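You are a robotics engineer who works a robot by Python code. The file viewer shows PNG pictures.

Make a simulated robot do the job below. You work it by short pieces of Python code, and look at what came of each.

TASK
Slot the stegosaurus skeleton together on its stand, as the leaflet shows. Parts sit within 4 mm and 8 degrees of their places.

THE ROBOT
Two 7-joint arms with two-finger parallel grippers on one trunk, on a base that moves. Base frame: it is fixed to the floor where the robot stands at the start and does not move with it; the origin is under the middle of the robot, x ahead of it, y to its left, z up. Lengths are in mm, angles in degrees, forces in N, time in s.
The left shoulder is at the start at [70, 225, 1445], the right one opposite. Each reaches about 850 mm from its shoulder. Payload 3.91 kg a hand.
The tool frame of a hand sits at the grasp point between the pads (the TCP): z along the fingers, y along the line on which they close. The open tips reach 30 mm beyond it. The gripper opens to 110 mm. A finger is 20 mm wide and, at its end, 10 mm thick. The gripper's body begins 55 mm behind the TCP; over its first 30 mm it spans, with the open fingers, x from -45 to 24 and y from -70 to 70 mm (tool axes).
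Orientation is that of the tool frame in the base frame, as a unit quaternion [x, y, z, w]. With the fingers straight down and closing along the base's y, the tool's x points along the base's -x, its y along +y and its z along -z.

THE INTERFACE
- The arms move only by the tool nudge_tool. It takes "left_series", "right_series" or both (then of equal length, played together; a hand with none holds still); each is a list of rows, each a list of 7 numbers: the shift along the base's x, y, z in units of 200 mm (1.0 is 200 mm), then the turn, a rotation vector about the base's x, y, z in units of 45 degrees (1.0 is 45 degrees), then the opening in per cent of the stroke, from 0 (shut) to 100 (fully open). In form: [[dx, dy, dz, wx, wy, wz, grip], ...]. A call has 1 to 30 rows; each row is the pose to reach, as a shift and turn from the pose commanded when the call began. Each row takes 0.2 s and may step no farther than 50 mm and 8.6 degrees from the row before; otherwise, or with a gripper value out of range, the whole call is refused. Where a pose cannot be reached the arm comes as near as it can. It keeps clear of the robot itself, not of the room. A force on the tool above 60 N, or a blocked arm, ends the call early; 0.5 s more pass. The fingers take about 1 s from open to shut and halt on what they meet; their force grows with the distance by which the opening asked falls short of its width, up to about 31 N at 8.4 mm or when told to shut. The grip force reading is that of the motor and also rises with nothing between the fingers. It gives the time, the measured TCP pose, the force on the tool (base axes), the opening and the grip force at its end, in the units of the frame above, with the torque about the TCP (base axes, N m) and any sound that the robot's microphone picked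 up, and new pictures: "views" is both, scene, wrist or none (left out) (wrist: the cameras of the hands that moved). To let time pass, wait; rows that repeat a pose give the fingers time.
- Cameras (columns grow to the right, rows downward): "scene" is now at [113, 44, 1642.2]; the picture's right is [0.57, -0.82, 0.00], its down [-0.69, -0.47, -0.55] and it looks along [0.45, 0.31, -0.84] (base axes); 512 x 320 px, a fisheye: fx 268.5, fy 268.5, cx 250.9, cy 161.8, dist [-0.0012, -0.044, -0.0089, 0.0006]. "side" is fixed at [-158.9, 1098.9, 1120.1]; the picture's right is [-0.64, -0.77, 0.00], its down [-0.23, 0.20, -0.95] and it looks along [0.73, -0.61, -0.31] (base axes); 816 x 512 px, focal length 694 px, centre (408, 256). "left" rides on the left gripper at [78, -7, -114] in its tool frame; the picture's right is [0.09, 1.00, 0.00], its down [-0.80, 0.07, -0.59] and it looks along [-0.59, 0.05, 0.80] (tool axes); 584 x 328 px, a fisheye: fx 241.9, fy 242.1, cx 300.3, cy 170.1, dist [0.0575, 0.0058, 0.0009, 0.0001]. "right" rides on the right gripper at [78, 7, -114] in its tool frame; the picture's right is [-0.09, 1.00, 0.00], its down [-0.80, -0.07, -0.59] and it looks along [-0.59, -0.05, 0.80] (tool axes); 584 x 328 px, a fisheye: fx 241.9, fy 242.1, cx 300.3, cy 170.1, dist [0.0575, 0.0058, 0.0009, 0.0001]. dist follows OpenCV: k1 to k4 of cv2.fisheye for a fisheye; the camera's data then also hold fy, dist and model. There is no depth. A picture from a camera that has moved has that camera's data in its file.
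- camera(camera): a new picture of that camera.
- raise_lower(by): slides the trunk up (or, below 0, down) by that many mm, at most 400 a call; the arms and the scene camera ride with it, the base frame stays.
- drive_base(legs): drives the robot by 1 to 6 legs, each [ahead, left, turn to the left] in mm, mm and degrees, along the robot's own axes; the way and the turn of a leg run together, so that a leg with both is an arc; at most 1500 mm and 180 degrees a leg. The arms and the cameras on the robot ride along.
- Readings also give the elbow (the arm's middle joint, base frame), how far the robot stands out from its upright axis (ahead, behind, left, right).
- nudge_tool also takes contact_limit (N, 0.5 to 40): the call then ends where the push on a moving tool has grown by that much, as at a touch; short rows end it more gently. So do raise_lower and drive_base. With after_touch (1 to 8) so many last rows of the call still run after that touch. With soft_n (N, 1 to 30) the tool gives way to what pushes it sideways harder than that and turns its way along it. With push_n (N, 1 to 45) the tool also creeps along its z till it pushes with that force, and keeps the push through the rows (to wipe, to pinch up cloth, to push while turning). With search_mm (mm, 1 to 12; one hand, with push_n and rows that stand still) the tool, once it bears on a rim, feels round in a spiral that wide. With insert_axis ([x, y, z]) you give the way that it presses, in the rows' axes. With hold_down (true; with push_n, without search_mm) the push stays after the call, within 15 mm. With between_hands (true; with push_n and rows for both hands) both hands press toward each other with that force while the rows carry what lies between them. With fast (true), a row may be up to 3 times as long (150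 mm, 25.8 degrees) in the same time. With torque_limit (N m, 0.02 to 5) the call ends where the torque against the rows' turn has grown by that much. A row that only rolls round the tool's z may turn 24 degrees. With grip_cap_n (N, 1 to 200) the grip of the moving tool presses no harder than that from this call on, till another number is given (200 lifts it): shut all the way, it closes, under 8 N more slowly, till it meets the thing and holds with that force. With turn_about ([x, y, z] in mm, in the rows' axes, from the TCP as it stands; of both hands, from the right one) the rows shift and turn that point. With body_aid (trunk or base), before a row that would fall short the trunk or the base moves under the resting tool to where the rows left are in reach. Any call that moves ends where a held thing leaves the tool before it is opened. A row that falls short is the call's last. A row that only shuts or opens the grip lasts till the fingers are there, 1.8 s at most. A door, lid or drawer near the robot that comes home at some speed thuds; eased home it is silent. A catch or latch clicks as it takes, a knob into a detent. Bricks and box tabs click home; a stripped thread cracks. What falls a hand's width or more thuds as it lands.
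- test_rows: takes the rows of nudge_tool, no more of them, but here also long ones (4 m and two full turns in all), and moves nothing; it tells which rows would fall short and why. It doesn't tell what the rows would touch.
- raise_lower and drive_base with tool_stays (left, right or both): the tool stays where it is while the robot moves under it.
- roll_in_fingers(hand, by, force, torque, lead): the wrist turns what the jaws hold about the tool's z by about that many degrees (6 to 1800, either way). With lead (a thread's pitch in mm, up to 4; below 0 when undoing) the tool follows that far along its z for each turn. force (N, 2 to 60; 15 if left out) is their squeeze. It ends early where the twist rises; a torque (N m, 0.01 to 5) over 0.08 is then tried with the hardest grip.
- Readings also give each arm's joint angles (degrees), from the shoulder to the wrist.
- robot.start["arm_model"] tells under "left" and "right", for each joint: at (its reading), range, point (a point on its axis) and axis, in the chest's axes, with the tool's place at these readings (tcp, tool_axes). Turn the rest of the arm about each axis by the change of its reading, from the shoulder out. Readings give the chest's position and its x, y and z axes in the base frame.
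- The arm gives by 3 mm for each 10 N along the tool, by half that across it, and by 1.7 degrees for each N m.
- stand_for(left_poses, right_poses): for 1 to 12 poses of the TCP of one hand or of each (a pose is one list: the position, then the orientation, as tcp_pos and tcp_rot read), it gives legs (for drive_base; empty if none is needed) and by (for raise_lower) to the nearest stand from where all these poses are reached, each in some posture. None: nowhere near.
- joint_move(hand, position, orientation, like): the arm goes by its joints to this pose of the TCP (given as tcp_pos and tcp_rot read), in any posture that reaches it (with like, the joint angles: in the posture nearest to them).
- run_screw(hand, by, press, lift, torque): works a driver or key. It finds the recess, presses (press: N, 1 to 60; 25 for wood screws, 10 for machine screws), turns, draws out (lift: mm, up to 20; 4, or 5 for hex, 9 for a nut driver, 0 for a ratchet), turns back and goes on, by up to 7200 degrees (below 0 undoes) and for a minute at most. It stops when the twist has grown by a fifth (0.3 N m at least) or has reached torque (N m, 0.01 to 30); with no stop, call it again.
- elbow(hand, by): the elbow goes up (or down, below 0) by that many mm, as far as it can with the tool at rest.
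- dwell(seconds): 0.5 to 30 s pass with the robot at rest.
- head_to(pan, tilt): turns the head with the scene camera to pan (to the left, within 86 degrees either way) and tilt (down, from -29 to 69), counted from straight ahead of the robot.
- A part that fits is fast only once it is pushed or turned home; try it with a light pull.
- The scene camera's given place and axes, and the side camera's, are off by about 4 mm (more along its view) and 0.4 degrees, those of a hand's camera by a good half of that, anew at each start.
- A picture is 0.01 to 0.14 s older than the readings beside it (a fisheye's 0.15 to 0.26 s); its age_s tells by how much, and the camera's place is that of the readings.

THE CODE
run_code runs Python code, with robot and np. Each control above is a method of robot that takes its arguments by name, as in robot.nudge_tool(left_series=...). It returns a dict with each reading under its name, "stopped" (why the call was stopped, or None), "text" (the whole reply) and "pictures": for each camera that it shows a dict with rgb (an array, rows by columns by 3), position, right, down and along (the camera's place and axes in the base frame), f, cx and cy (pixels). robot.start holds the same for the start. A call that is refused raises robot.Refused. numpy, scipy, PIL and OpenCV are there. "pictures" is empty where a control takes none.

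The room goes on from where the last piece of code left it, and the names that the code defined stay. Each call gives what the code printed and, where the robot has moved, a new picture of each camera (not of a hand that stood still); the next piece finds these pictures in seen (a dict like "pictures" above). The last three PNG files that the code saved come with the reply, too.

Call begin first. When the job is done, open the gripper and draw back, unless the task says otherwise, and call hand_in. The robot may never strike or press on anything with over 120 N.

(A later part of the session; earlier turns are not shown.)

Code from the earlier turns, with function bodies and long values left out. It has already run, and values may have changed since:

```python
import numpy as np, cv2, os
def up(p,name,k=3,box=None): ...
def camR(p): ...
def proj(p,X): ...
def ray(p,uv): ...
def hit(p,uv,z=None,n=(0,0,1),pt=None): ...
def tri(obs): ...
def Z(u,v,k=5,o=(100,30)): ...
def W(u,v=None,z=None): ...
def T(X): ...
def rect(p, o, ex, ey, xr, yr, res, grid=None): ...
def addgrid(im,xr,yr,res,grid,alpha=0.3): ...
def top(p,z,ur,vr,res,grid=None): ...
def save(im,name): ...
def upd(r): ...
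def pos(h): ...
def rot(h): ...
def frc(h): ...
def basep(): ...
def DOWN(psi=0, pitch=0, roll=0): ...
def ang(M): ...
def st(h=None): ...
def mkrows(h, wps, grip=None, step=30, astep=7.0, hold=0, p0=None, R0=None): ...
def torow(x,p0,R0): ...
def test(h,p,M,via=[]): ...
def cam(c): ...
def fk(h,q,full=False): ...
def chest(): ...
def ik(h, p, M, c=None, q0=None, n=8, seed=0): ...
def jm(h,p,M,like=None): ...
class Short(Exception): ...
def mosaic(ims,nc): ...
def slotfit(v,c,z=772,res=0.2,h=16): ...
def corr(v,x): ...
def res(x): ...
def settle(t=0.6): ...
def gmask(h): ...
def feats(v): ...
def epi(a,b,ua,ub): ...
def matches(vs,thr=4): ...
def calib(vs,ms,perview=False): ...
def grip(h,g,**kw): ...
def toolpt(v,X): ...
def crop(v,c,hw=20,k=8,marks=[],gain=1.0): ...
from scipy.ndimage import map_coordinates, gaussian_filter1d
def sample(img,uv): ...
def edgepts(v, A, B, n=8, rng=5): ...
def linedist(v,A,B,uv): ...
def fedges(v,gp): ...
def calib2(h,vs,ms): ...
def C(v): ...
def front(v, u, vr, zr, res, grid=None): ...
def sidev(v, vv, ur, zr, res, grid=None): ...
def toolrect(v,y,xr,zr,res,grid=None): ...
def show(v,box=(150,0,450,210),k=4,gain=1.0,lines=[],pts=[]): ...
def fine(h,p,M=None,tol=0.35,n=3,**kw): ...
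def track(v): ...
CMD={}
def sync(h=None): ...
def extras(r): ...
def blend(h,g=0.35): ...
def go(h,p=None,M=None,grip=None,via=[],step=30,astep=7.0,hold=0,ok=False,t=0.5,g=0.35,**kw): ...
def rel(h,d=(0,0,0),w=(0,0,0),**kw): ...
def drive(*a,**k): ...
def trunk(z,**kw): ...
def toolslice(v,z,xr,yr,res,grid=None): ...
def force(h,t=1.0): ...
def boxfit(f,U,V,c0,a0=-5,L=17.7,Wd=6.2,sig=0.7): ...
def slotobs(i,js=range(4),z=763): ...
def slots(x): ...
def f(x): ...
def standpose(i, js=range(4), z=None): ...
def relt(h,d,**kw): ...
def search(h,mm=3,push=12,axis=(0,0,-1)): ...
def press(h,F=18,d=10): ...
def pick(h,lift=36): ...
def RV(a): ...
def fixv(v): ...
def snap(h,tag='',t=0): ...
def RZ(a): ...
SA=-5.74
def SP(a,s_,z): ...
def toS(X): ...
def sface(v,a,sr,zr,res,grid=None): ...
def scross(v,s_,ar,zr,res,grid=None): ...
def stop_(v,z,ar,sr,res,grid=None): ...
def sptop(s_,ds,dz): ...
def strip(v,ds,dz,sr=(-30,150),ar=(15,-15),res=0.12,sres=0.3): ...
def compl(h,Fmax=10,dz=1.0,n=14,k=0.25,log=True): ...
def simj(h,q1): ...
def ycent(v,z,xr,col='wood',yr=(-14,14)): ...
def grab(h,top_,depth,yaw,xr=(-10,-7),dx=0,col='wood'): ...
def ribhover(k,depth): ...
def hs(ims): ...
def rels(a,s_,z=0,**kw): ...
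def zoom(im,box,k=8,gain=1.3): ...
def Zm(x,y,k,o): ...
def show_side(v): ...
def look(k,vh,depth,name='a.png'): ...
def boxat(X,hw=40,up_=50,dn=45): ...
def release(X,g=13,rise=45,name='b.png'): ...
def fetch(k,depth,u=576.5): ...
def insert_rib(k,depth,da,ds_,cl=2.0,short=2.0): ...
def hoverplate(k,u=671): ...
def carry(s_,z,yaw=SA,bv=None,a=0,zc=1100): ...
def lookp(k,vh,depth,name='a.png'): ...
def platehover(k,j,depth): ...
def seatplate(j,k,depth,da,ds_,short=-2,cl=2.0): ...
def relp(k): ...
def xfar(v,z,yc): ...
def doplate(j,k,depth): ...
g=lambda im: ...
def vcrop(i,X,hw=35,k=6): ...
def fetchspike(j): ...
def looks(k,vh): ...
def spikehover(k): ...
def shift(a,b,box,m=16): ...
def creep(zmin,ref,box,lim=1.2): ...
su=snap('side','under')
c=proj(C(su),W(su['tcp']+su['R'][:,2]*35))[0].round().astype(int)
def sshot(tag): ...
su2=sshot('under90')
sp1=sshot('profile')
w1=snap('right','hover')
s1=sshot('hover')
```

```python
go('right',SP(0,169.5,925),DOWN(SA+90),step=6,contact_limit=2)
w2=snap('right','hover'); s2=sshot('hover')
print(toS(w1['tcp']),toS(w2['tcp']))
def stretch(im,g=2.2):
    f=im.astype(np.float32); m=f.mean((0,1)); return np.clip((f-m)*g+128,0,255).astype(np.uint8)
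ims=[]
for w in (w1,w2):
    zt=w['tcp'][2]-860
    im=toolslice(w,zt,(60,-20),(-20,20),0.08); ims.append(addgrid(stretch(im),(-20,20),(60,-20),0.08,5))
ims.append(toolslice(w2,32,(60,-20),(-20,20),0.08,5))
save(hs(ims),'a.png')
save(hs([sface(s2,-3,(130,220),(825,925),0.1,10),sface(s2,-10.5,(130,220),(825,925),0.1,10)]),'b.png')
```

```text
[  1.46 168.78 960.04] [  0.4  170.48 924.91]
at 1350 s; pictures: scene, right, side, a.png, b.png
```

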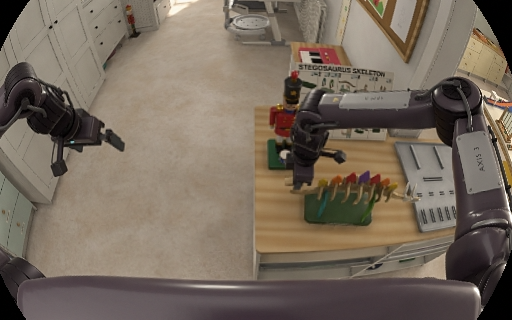

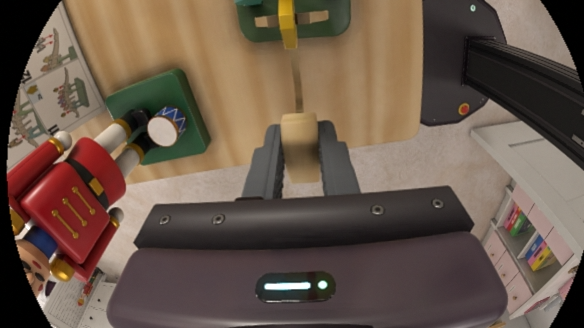

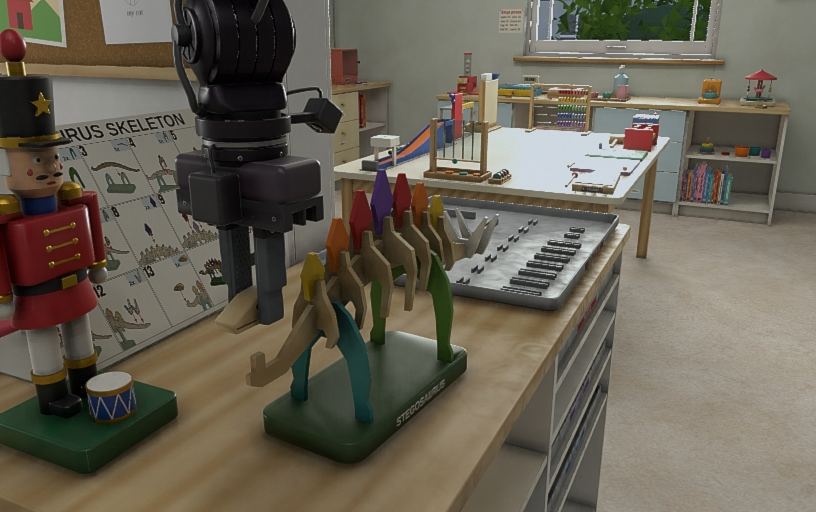

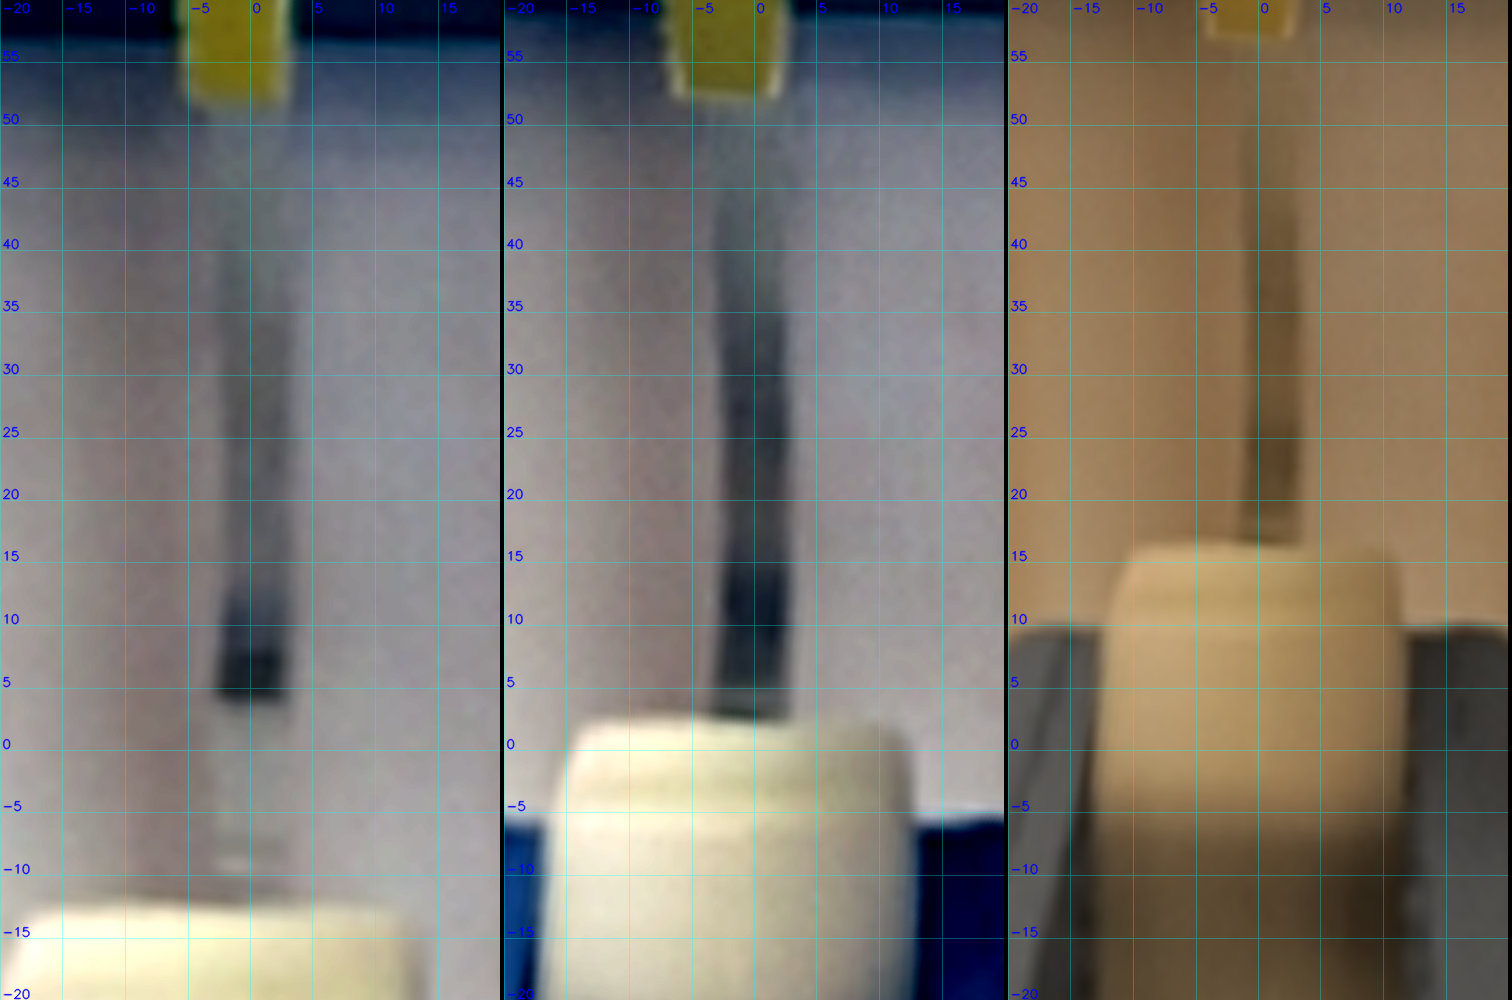

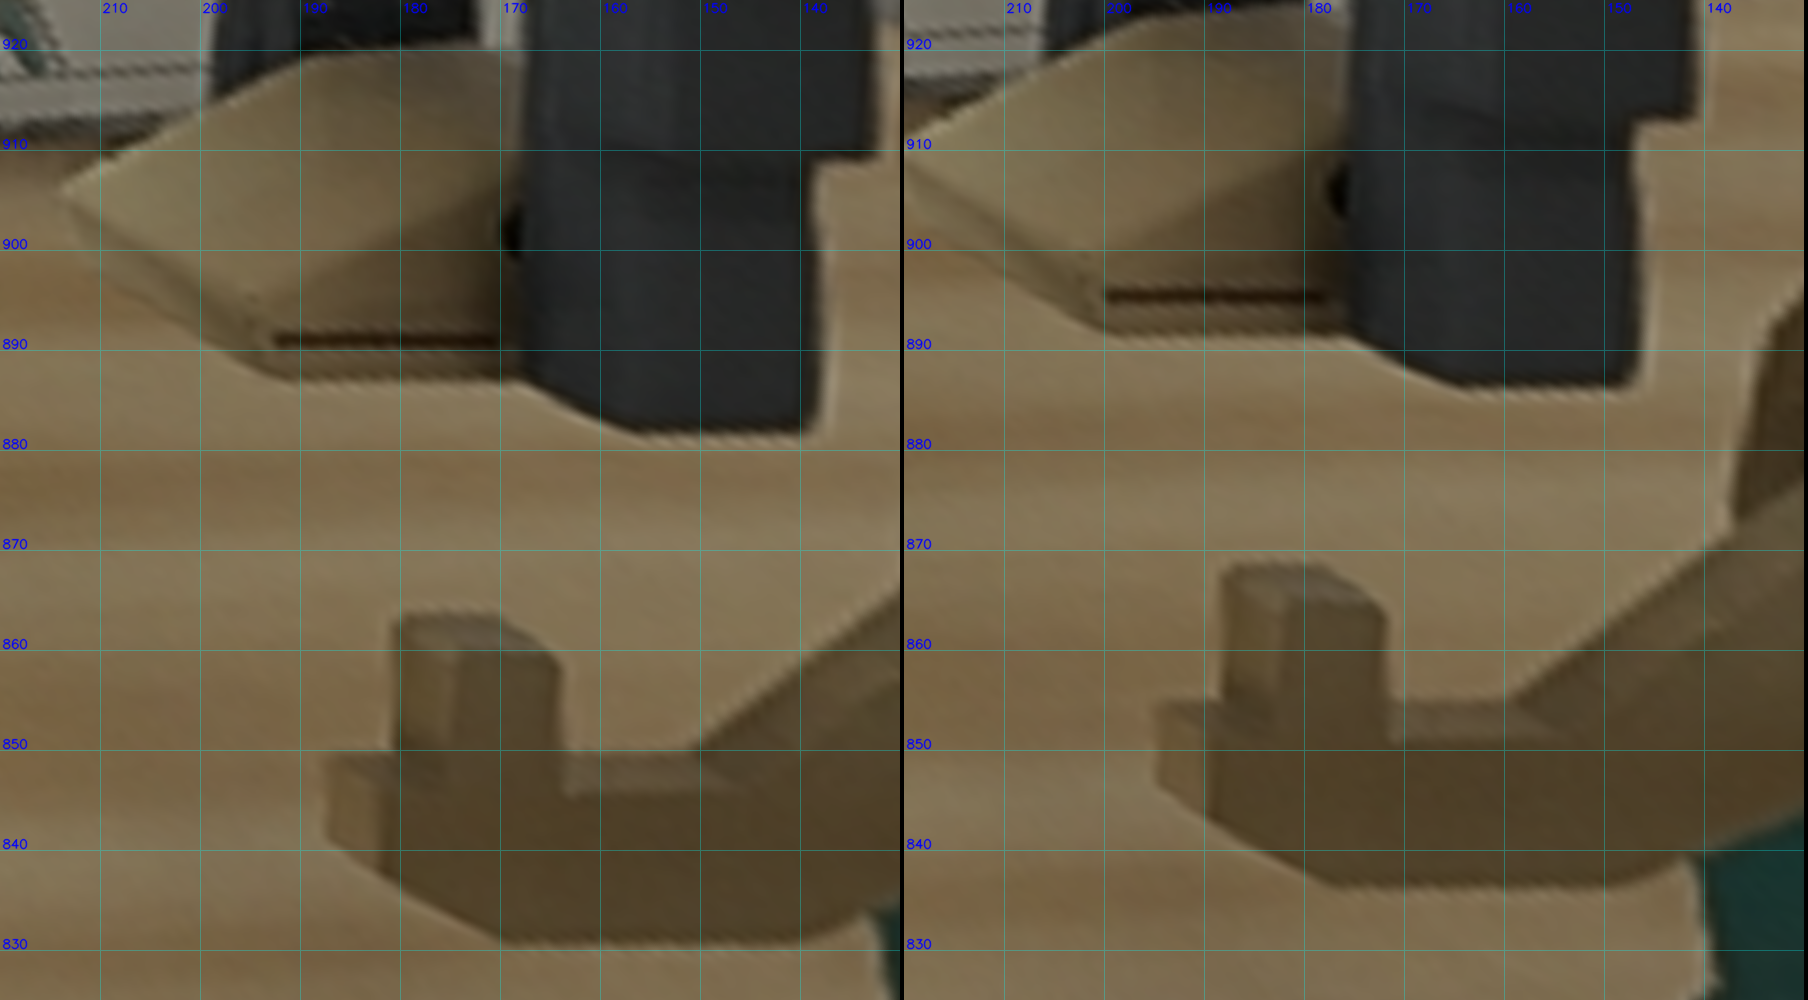

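```python
print(toS(CMD['right'][0]))
rels(0.3,2.5,0,g=0)
rel('right',(0,0,897-CMD['right'][0][2]),step=4,contact_limit=1.5,g=0)
w3=snap('right','hover'); s3=sshot('hover'); print(toS(w3['tcp']),toS(s3['tcp']),toS(CMD['right'][0]))
ims=[]
for zt in (13.5,33,897-846):
    im=toolslice(w3,zt,(50,-20),(-20,20),0.08); ims.append(addgrid(stretch(im,1.8),(-20,20),(50,-20),0.08,5))
save(hs(ims),'a.png')
save(hs([sface(s3,-3,(140,220),(825,905),0.085,5),sface(s3,-10.5,(140,220),(825,905),0.085,5)]),'b.png')
```

```text
[  0.01 169.21 925.25]
[ -0.99 172.37 895.87] [  0.71 171.6  897.1 ] [  0.31 171.71 897.  ]
at 1354 s; pictures: scene, right, side, a.png, b.png
```

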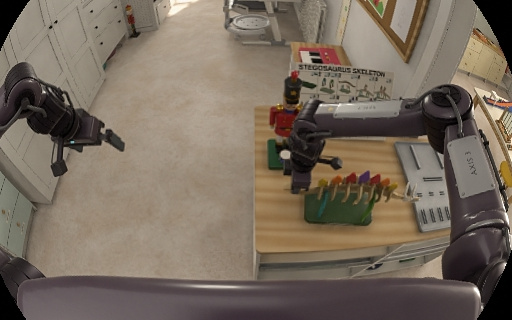

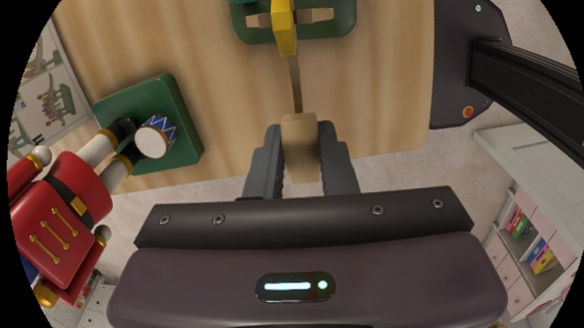

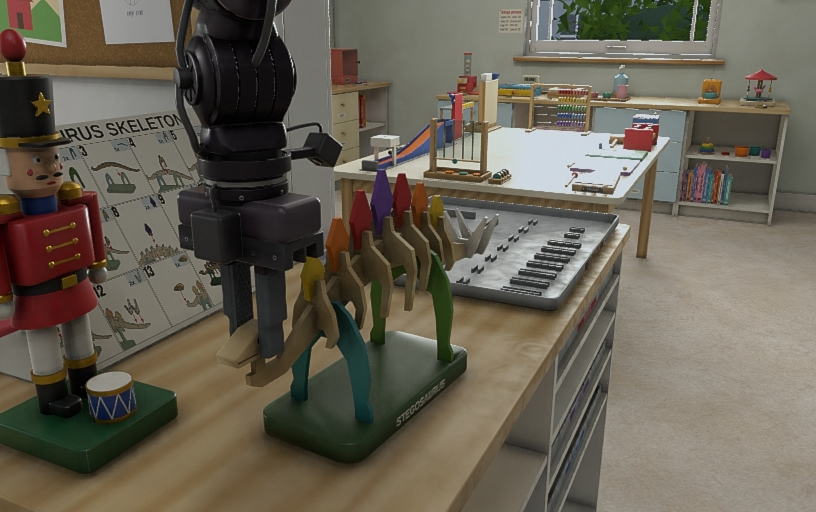

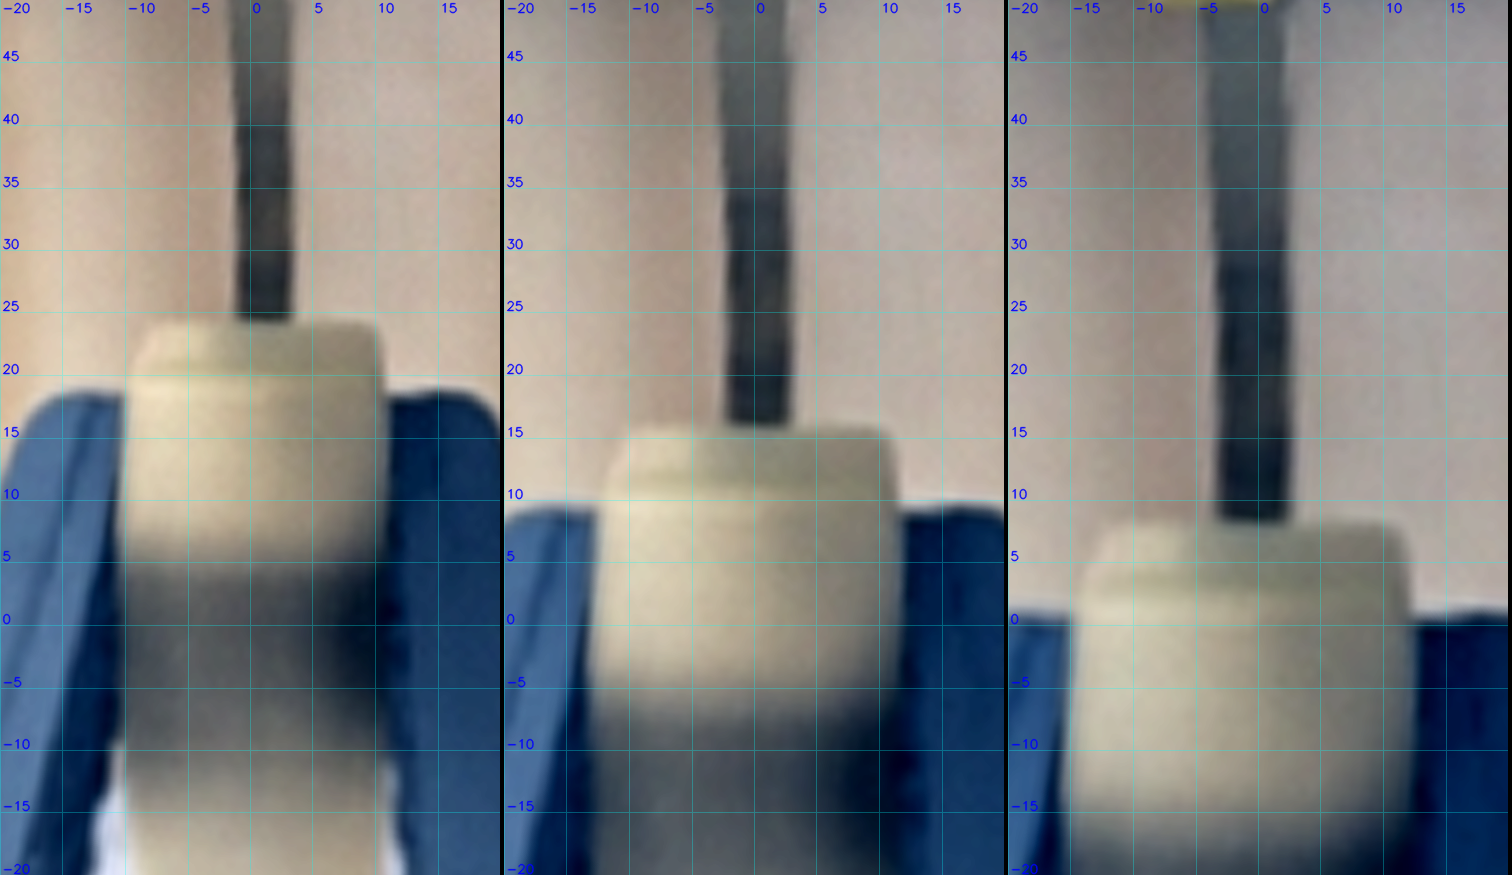

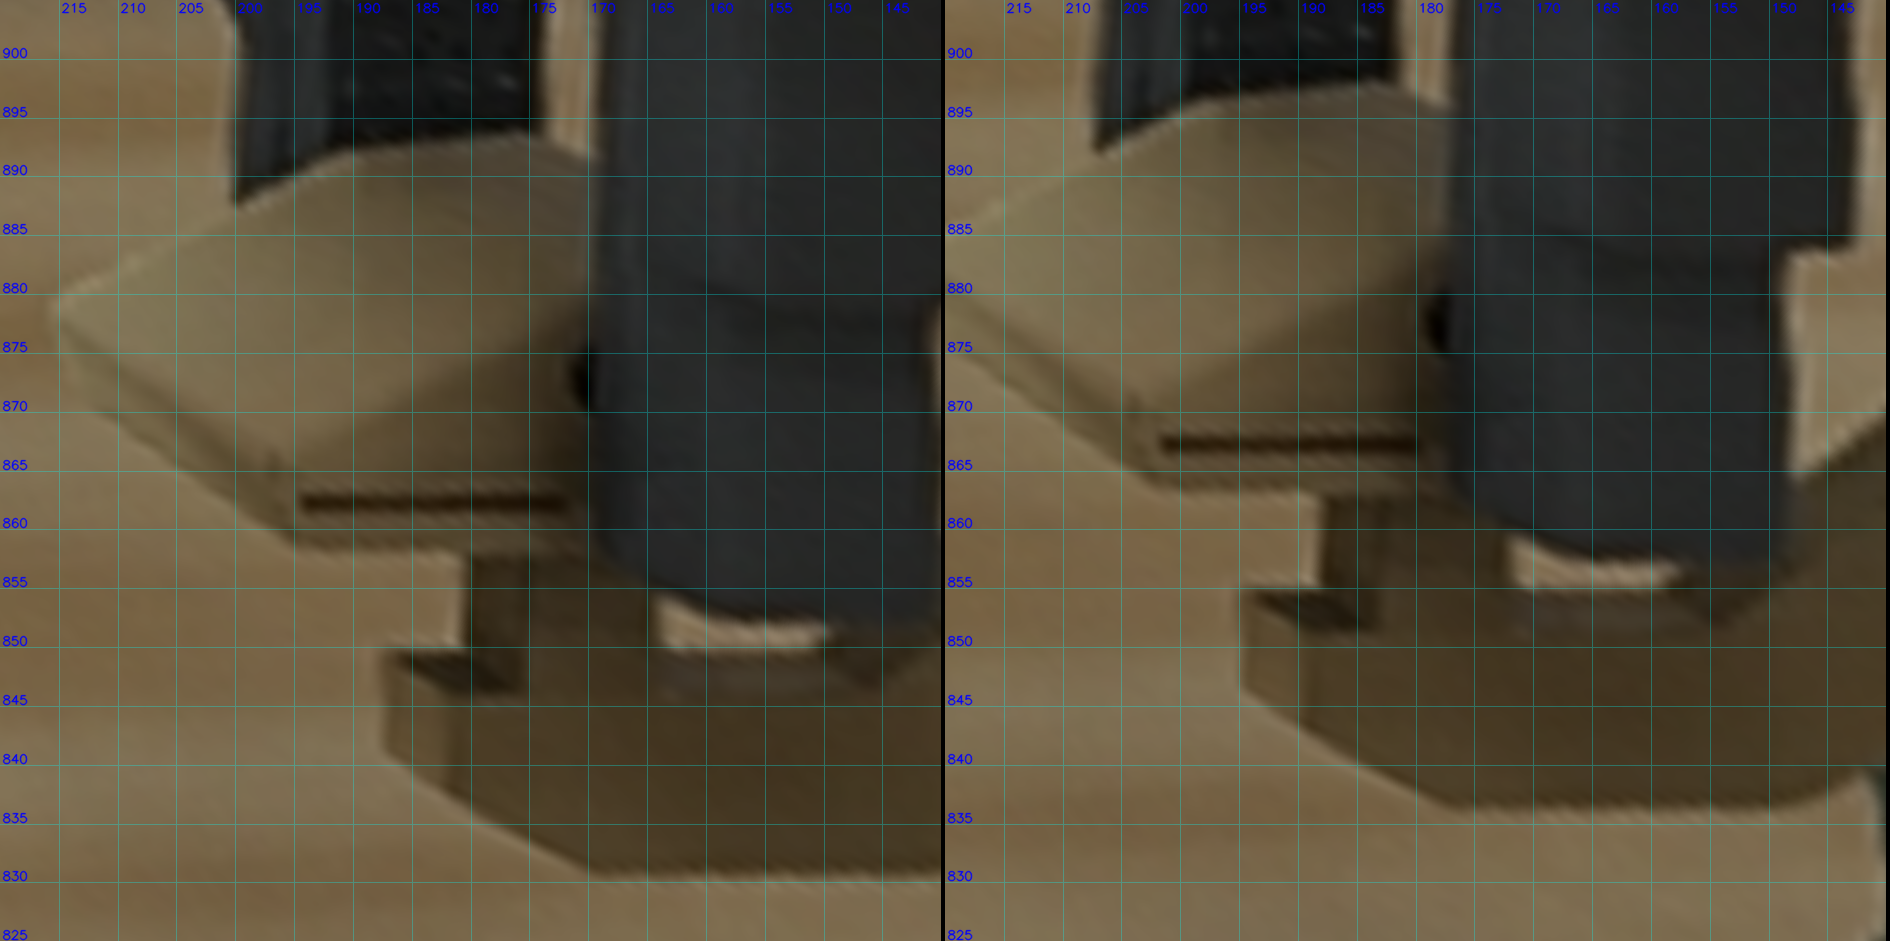

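```python
rels(0.25,0.7,0,g=0)
ref=snap('side'); NB=(243,377,272,391); TB=(455,205,503,258)
def creep2(zmin,lim=0.9,dz=1.0):
    while CMD['right'][0][2]>zmin+0.1:
        rel('right',(0,0,-dz),g=0,t=0.5); sv=snap('side'); d=shift(s2,sv,NB,6); d2=shift(s2,sv,TB,12)
        print(round(CMD['right'][0][2],1),toS(pos('right')),'neck',d,'tail',d2)
        if d[1]>lim or abs(d2[1])>2.2: return False
    return True
ok=creep2(889); print(ok)
w4=snap('right','ins'); s4=sshot('ins')
ims=[]
for zt in (13.5,CMD['right'][0][2]-846):
    im=toolslice(w4,zt,(50,-20),(-20,20),0.08); ims.append(addgrid(stretch(im,1.8),(-20,20),(50,-20),0.08,5))
save(hs(ims),'a.png')
save(hs([sface(s4,-3,(140,220),(825,905),0.085,5),sface(s4,-10.5,(140,220),(825,905),0.085,5)]),'b.png')
```

```text
896.0 [  1.72 171.15 895.4 ] neck (0.0, 0.0, 0.99) tail (0.0, 0.0, 1.0)
895.0 [  0.55 171.44 894.9 ] neck (-0.25, 0.0, 0.99) tail (0.0, 0.0, 1.0)
894.0 [  0.91 172.48 894.7 ] neck (-0.25, 0.0, 0.99) tail (0.0, 0.0, 1.0)
893.0 [  0.44 172.96 893.7 ] neck (-0.25, 0.25, 0.98) tail (0.25, 0.0, 0.98)
892.0 [  0.44 172.96 893.7 ] neck (-0.25, 0.25, 0.98) tail (0.25, 0.0, 0.98)
891.0 [  0.16 173.69 892.  ] neck (-0.25, 2.0, 0.97) tail (0.0, -0.5, 0.69)
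False
at 1361 s; pictures: scene, right, side, a.png, b.png
```

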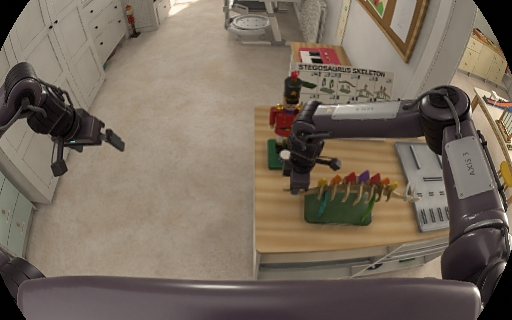

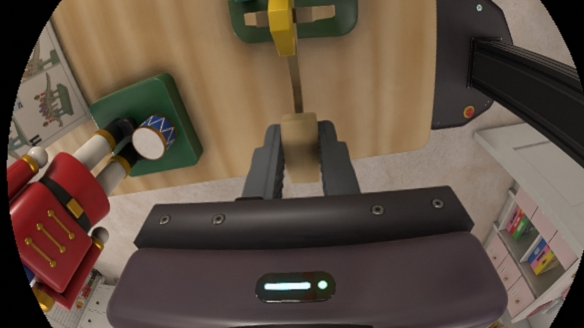

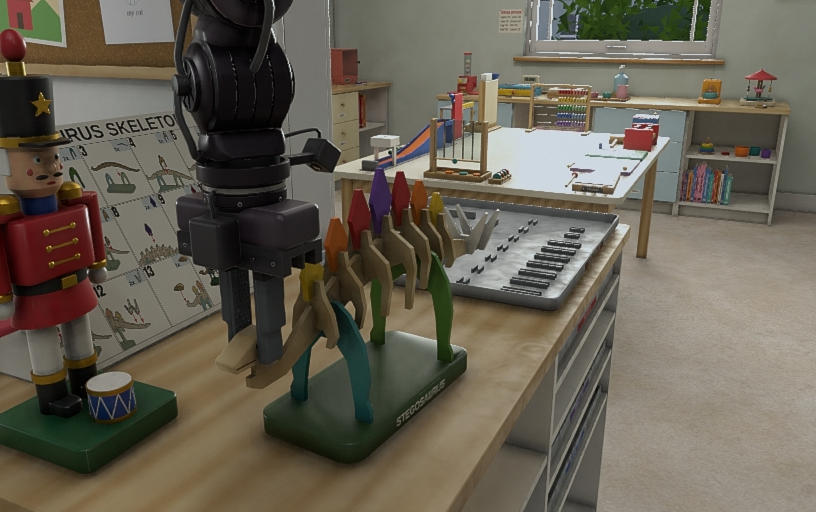

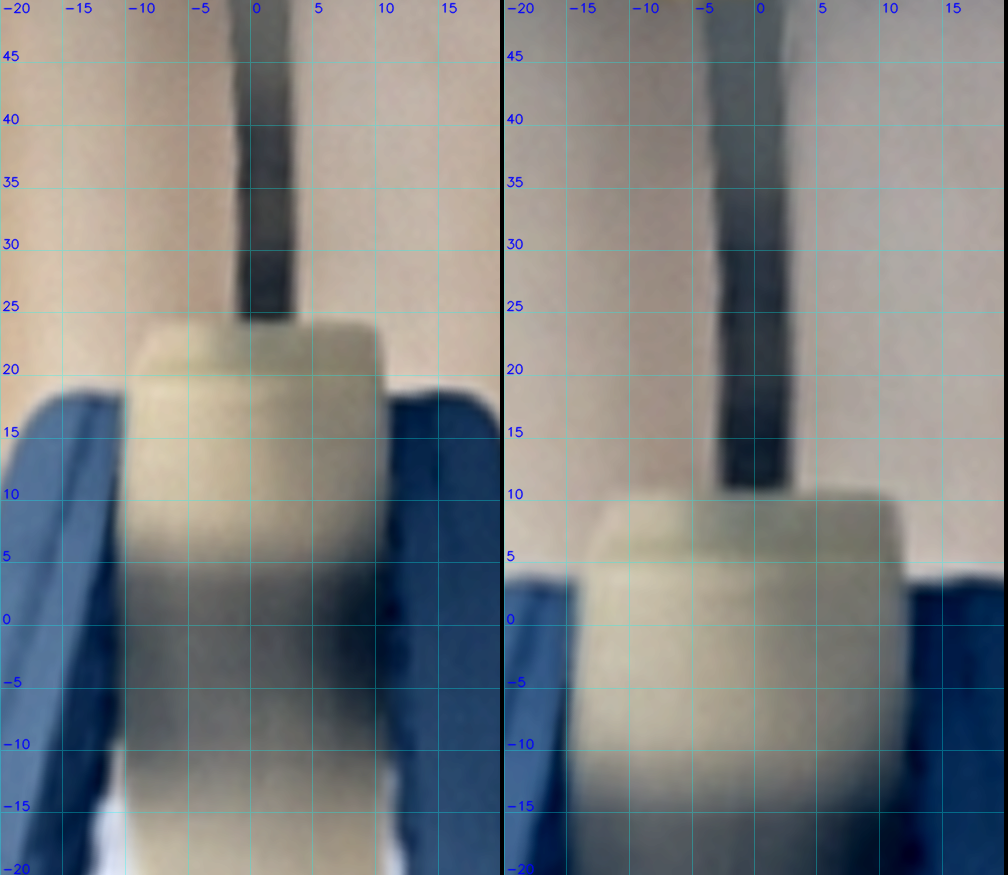

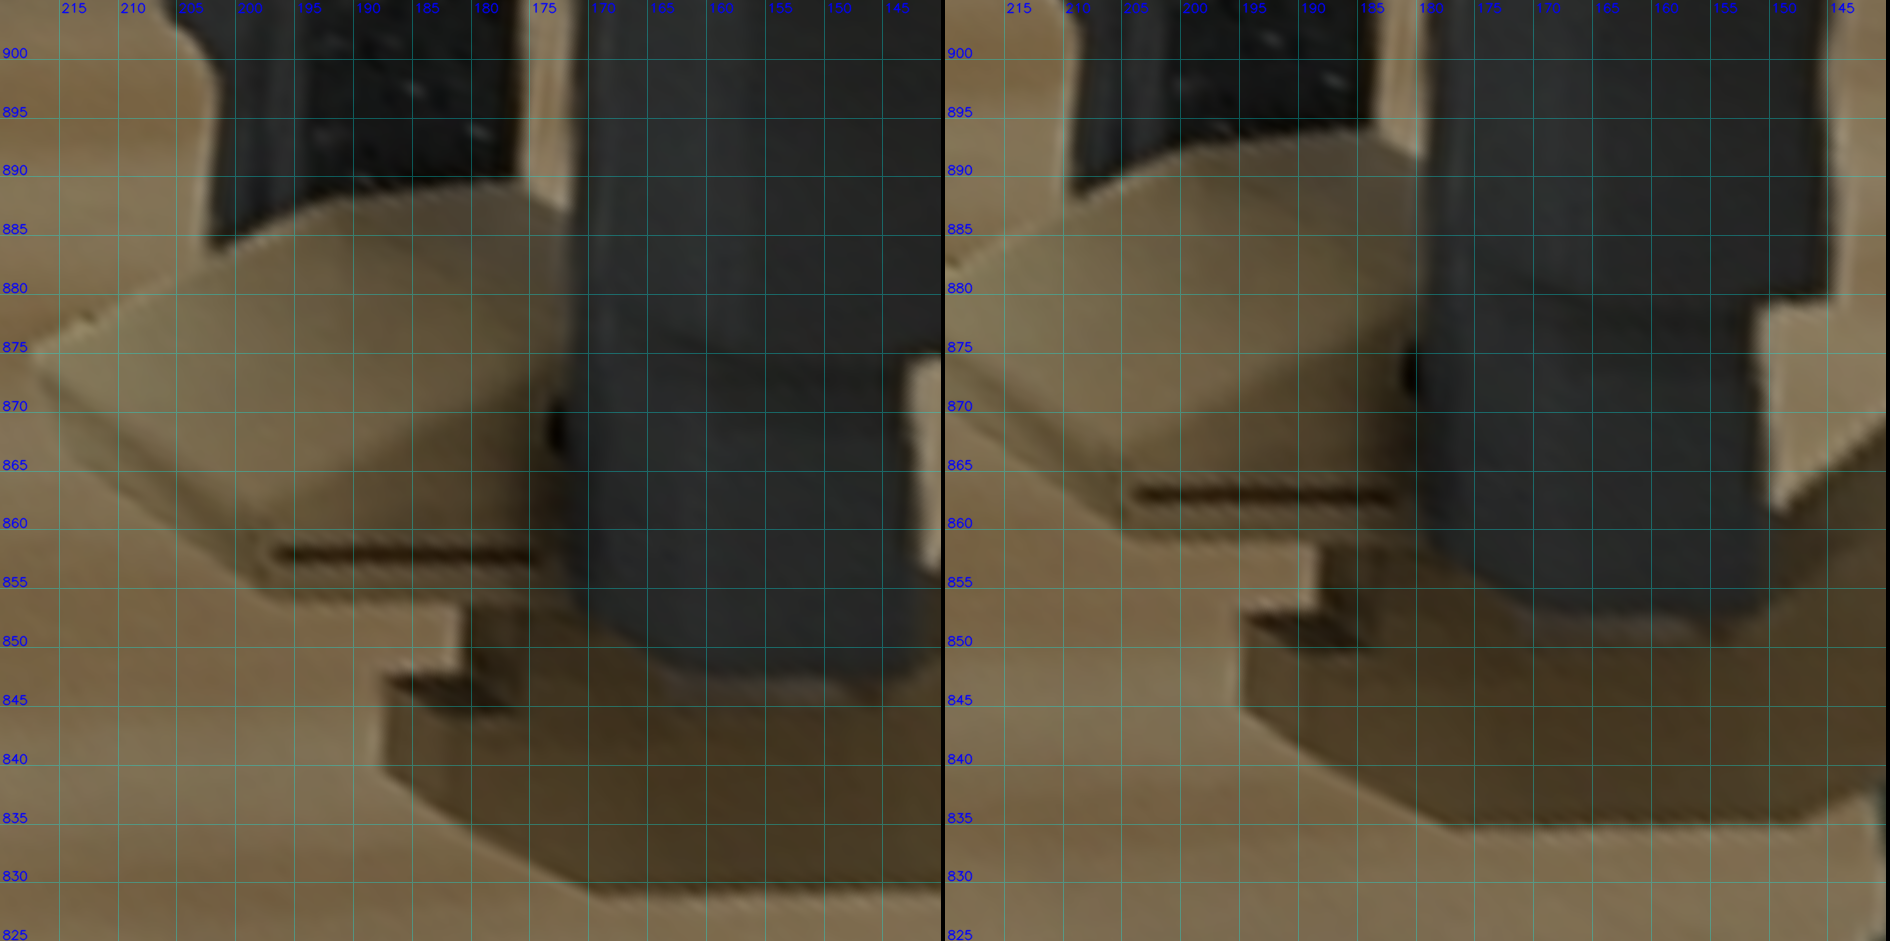

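```python
def gray(im): return cv2.cvtColor(im,cv2.COLOR_RGB2GRAY).astype(np.float32)
TM=gray(sface(s3,-10.5,(190,212),(861,876),0.1)); TN=gray(sface(s3,-3,(160,192),(826,844),0.1))
def meas(sv):
    I=gray(sface(sv,-10.5,(182,220),(835,885),0.1)); _,mx,_,l=cv2.minMaxLoc(cv2.matchTemplate(I,TM,cv2.TM_CCOEFF_NORMED))
    ds=(220-l[0]*.1)-212; dz=(885-l[1]*.1)-876
    I=gray(sface(sv,-3,(154,198),(818,850),0.1)); _,m2,_,l=cv2.minMaxLoc(cv2.matchTemplate(I,TN,cv2.TM_CCOEFF_NORMED))
    ns=(198-l[0]*.1)-192; nz=(850-l[1]*.1)-844
    return dict(hole=round(168.6+ds,1),bot=round(863.3+dz,1),peg=round(169.4+ns,1),neckdz=round(nz,1),q=(round(mx,2),round(m2,2)))
for x in (s2,s3,s4): print(meas(x))
rels(0,-1.2,1.0,g=0); s5=sshot('x'); print(meas(s5),toS(pos('right')))
save(hs([sface(s5,-3,(140,220),(825,905),0.085,5),sface(s5,-10.5,(140,220),(825,905),0.085,5)]),'b.png')
```

```text
{'hole': 160.6, 'bot': 845.6, 'peg': 169.3, 'neckdz': -0.1, 'q': (0.59, 0.99)}
{'hole': 168.6, 'bot': 863.3, 'peg': 169.4, 'neckdz': 0.0, 'q': (1.0, 1.0)}
{'hole': 170.6, 'bot': 859.0, 'peg': 169.6, 'neckdz': -1.7, 'q': (0.98, 0.99)}
{'hole': 169.8, 'bot': 860.2, 'peg': 169.0, 'neckdz': -0.5, 'q': (0.98, 0.99)} [  0.34 172.05 892.1 ]
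at 1362 s; pictures: scene, side, b.png
```

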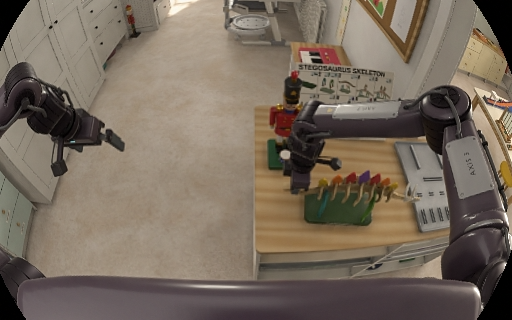

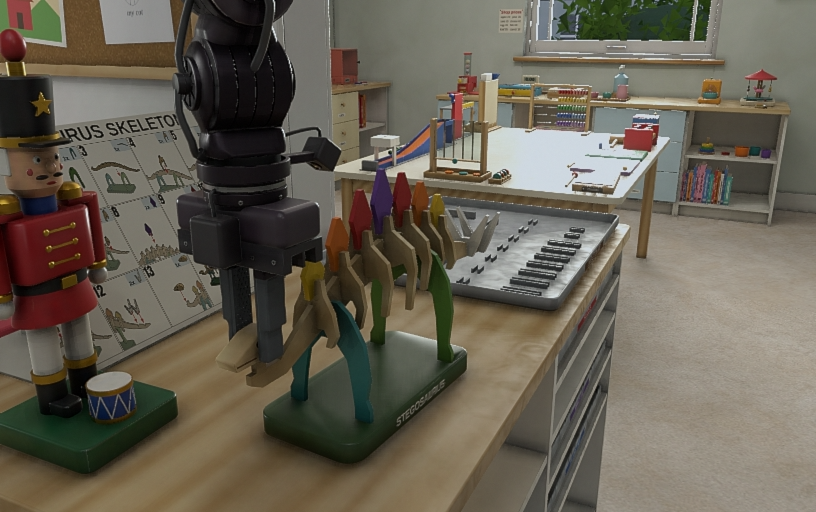

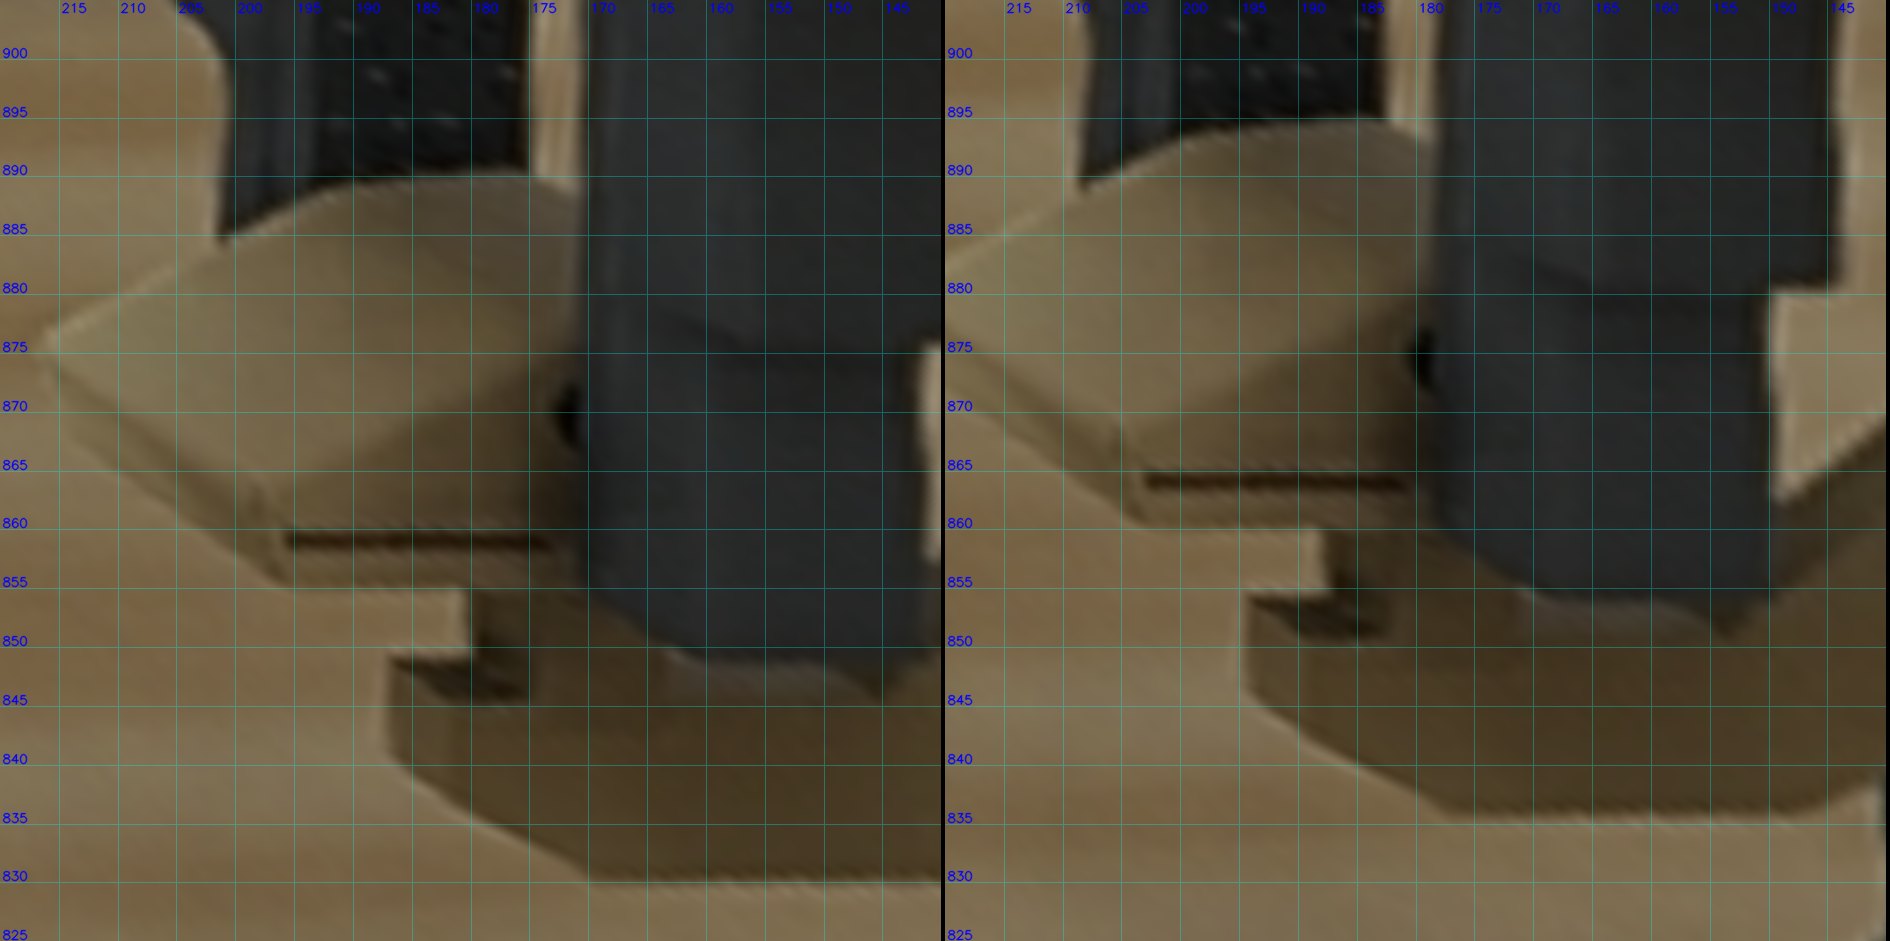

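```python
def yneck(w,zs):
    im=gray(toolslice(w,zs,(22,13),(-8,8),0.02)); pr=gaussian_filter1d(im.mean(0),8); ys=-8+0.02*np.arange(len(pr)); d=np.gradient(pr)
    l=ys[np.argmin(np.where(ys<0,d,0))]; r_=ys[np.argmax(np.where(ys>0,d,0))]
    return round(l,2),round(r_,2),round((l+r_)/2,2)
def yskull(w):
    im=gray(toolslice(w,14.5,(14,8),(-16,16),0.02)); pr=gaussian_filter1d(im.mean(0),8); ys=-16+0.02*np.arange(len(pr)); d=np.gradient(pr)
    l=ys[np.argmax(np.where(ys<-8,d,0))]; r_=ys[np.argmin(np.where(ys>8,d,0))]
    return round(l,2),round(r_,2),round((l+r_)/2,2)
def both():
    sv=sshot('x'); w=snap('right','x'); m=meas(sv); zs=m['bot']+33.5-846-m['neckdz']
    print(m,'neck y',yneck(w,zs),'skull y',yskull(w),toS(CMD['right'][0])); return m,sv,w
print(yneck(w3,51),yskull(w3),yneck(w4,48),yskull(w4))
both()
rels(0,0,2.0,g=0); both()
rels(0,-0.6,0,g=0); m,sv,w=both()
```

```text
(np.float64(-3.32), np.float64(2.64), np.float64(-0.34)) (np.float64(-10.62), np.float64(11.1), np.float64(0.24)) (np.float64(-3.06), np.float64(2.92), np.float64(-0.07)) (np.float64(-10.6), np.float64(11.1), np.float64(0.25))
{'hole': 169.8, 'bot': 860.2, 'peg': 169.0, 'neckdz': -0.5, 'q': (0.98, 0.99)} neck y (np.float64(-3.08), np.float64(2.98), np.float64(-0.05)) skull y (np.float64(-10.62), np.float64(11.1), np.float64(0.24)) [  0.56 171.21 892.  ]
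{'hole': 169.8, 'bot': 861.3, 'peg': 169.7, 'neckdz': 0.3, 'q': (0.99, 1.0)} neck y (np.float64(-3.06), np.float64(2.98), np.float64(-0.04)) skull y (np.float64(-10.62), np.float64(11.1), np.float64(0.24)) [  0.56 171.21 894.  ]
{'hole': 168.9, 'bot': 860.5, 'peg': 169.3, 'neckdz': 0.0, 'q': (0.98, 1.0)} neck y (np.float64(-3.44), np.float64(2.58), np.float64(-0.43)) skull y (np.float64(-10.62), np.float64(11.1), np.float64(0.24)) [  0.56 170.61 894.  ]
at 1364 s; pictures: scene, side
```

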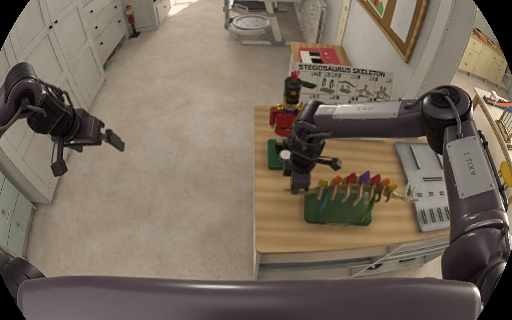

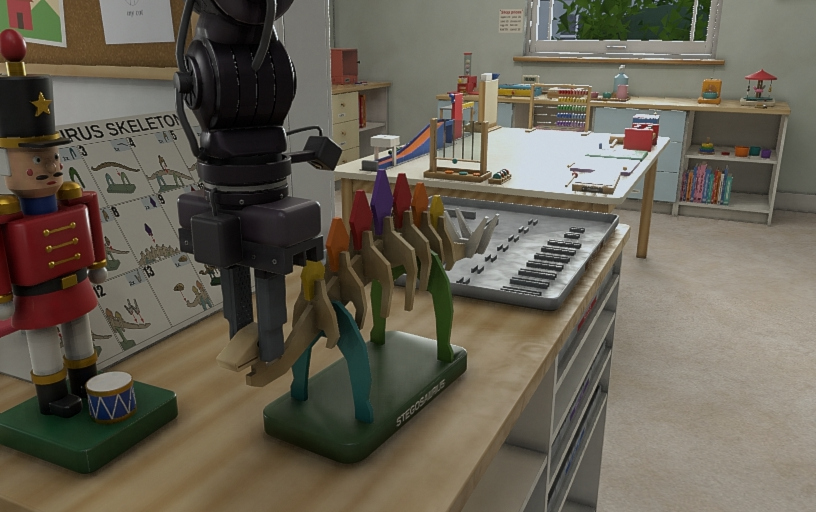

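```python
def both():
    sv=sshot('x'); w=snap('right','x'); m=meas(sv); zs=m['bot']+33.5-846-m['neckdz']
    m['dy']=float(yneck(w,zs)[2]-0.1-yskull(w)[2]); m['ds']=m['peg']-m['hole']
    print({k:(round(x,2) if k!='q' else x) for k,x in m.items()},toS(CMD['right'][0])); return m,sv,w
m,sv,w=both()
for i in range(6):
    da=-m['dy']; ds=m['ds']-da
    if abs(da)<0.17 and abs(ds)<0.45: break
    rels(0.8*da,0.7*ds,max(0,861.2-m['bot']),g=0); m,sv,w=both()
for i in range(3):
    rels(0,0,-1.0,g=0); m,sv,w=both()
    if m['neckdz']<-0.7: break
save(hs([sface(sv,-3,(140,220),(825,905),0.085,5),sface(sv,-10.5,(140,220),(825,905),0.085,5)]),'b.png')
```

```text
{'hole': 168.8, 'bot': 860.4, 'peg': 169.3, 'neckdz': 0.0, 'q': (0.98, 1.0), 'dy': -0.79, 'ds': 0.5} [  0.56 170.61 894.  ]
{'hole': 169.1, 'bot': 862.6, 'peg': 169.3, 'neckdz': 0.0, 'q': (0.99, 1.0), 'dy': 0.44, 'ds': 0.2} [  1.19 170.4  894.8 ]
{'hole': 168.5, 'bot': 861.7, 'peg': 169.4, 'neckdz': 0.0, 'q': (0.99, 1.0), 'dy': -0.42, 'ds': 0.9} [  0.84 170.85 894.8 ]
{'hole': 169.5, 'bot': 862.1, 'peg': 169.4, 'neckdz': 0.0, 'q': (0.99, 1.0), 'dy': -0.19, 'ds': -0.1} [  1.17 171.19 894.8 ]
{'hole': 169.5, 'bot': 862.1, 'peg': 169.4, 'neckdz': 0.0, 'q': (0.99, 1.0), 'dy': -0.29, 'ds': -0.1} [  1.33 170.99 894.8 ]
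{'hole': 169.2, 'bot': 862.3, 'peg': 169.4, 'neckdz': 0.0, 'q': (0.99, 1.0), 'dy': 0.1, 'ds': 0.2} [  1.56 170.71 894.8 ]
{'hole': 169.6, 'bot': 861.5, 'peg': 169.4, 'neckdz': 0.0, 'q': (0.99, 1.0), 'dy': 0.44, 'ds': -0.2} [  1.56 170.71 893.8 ]
{'hole': 169.6, 'bot': 861.3, 'peg': 169.7, 'neckdz': 0.1, 'q': (0.99, 1.0), 'dy': 0.49, 'ds': 0.1} [  1.56 170.71 892.8 ]
{'hole': 169.7, 'bot': 860.3, 'peg': 169.7, 'neckdz': -0.9, 'q': (0.98, 0.99), 'dy': 0.33, 'ds': 0.0} [  1.56 170.71 891.8 ]
at 1372 s; pictures: scene, side, b.png
```

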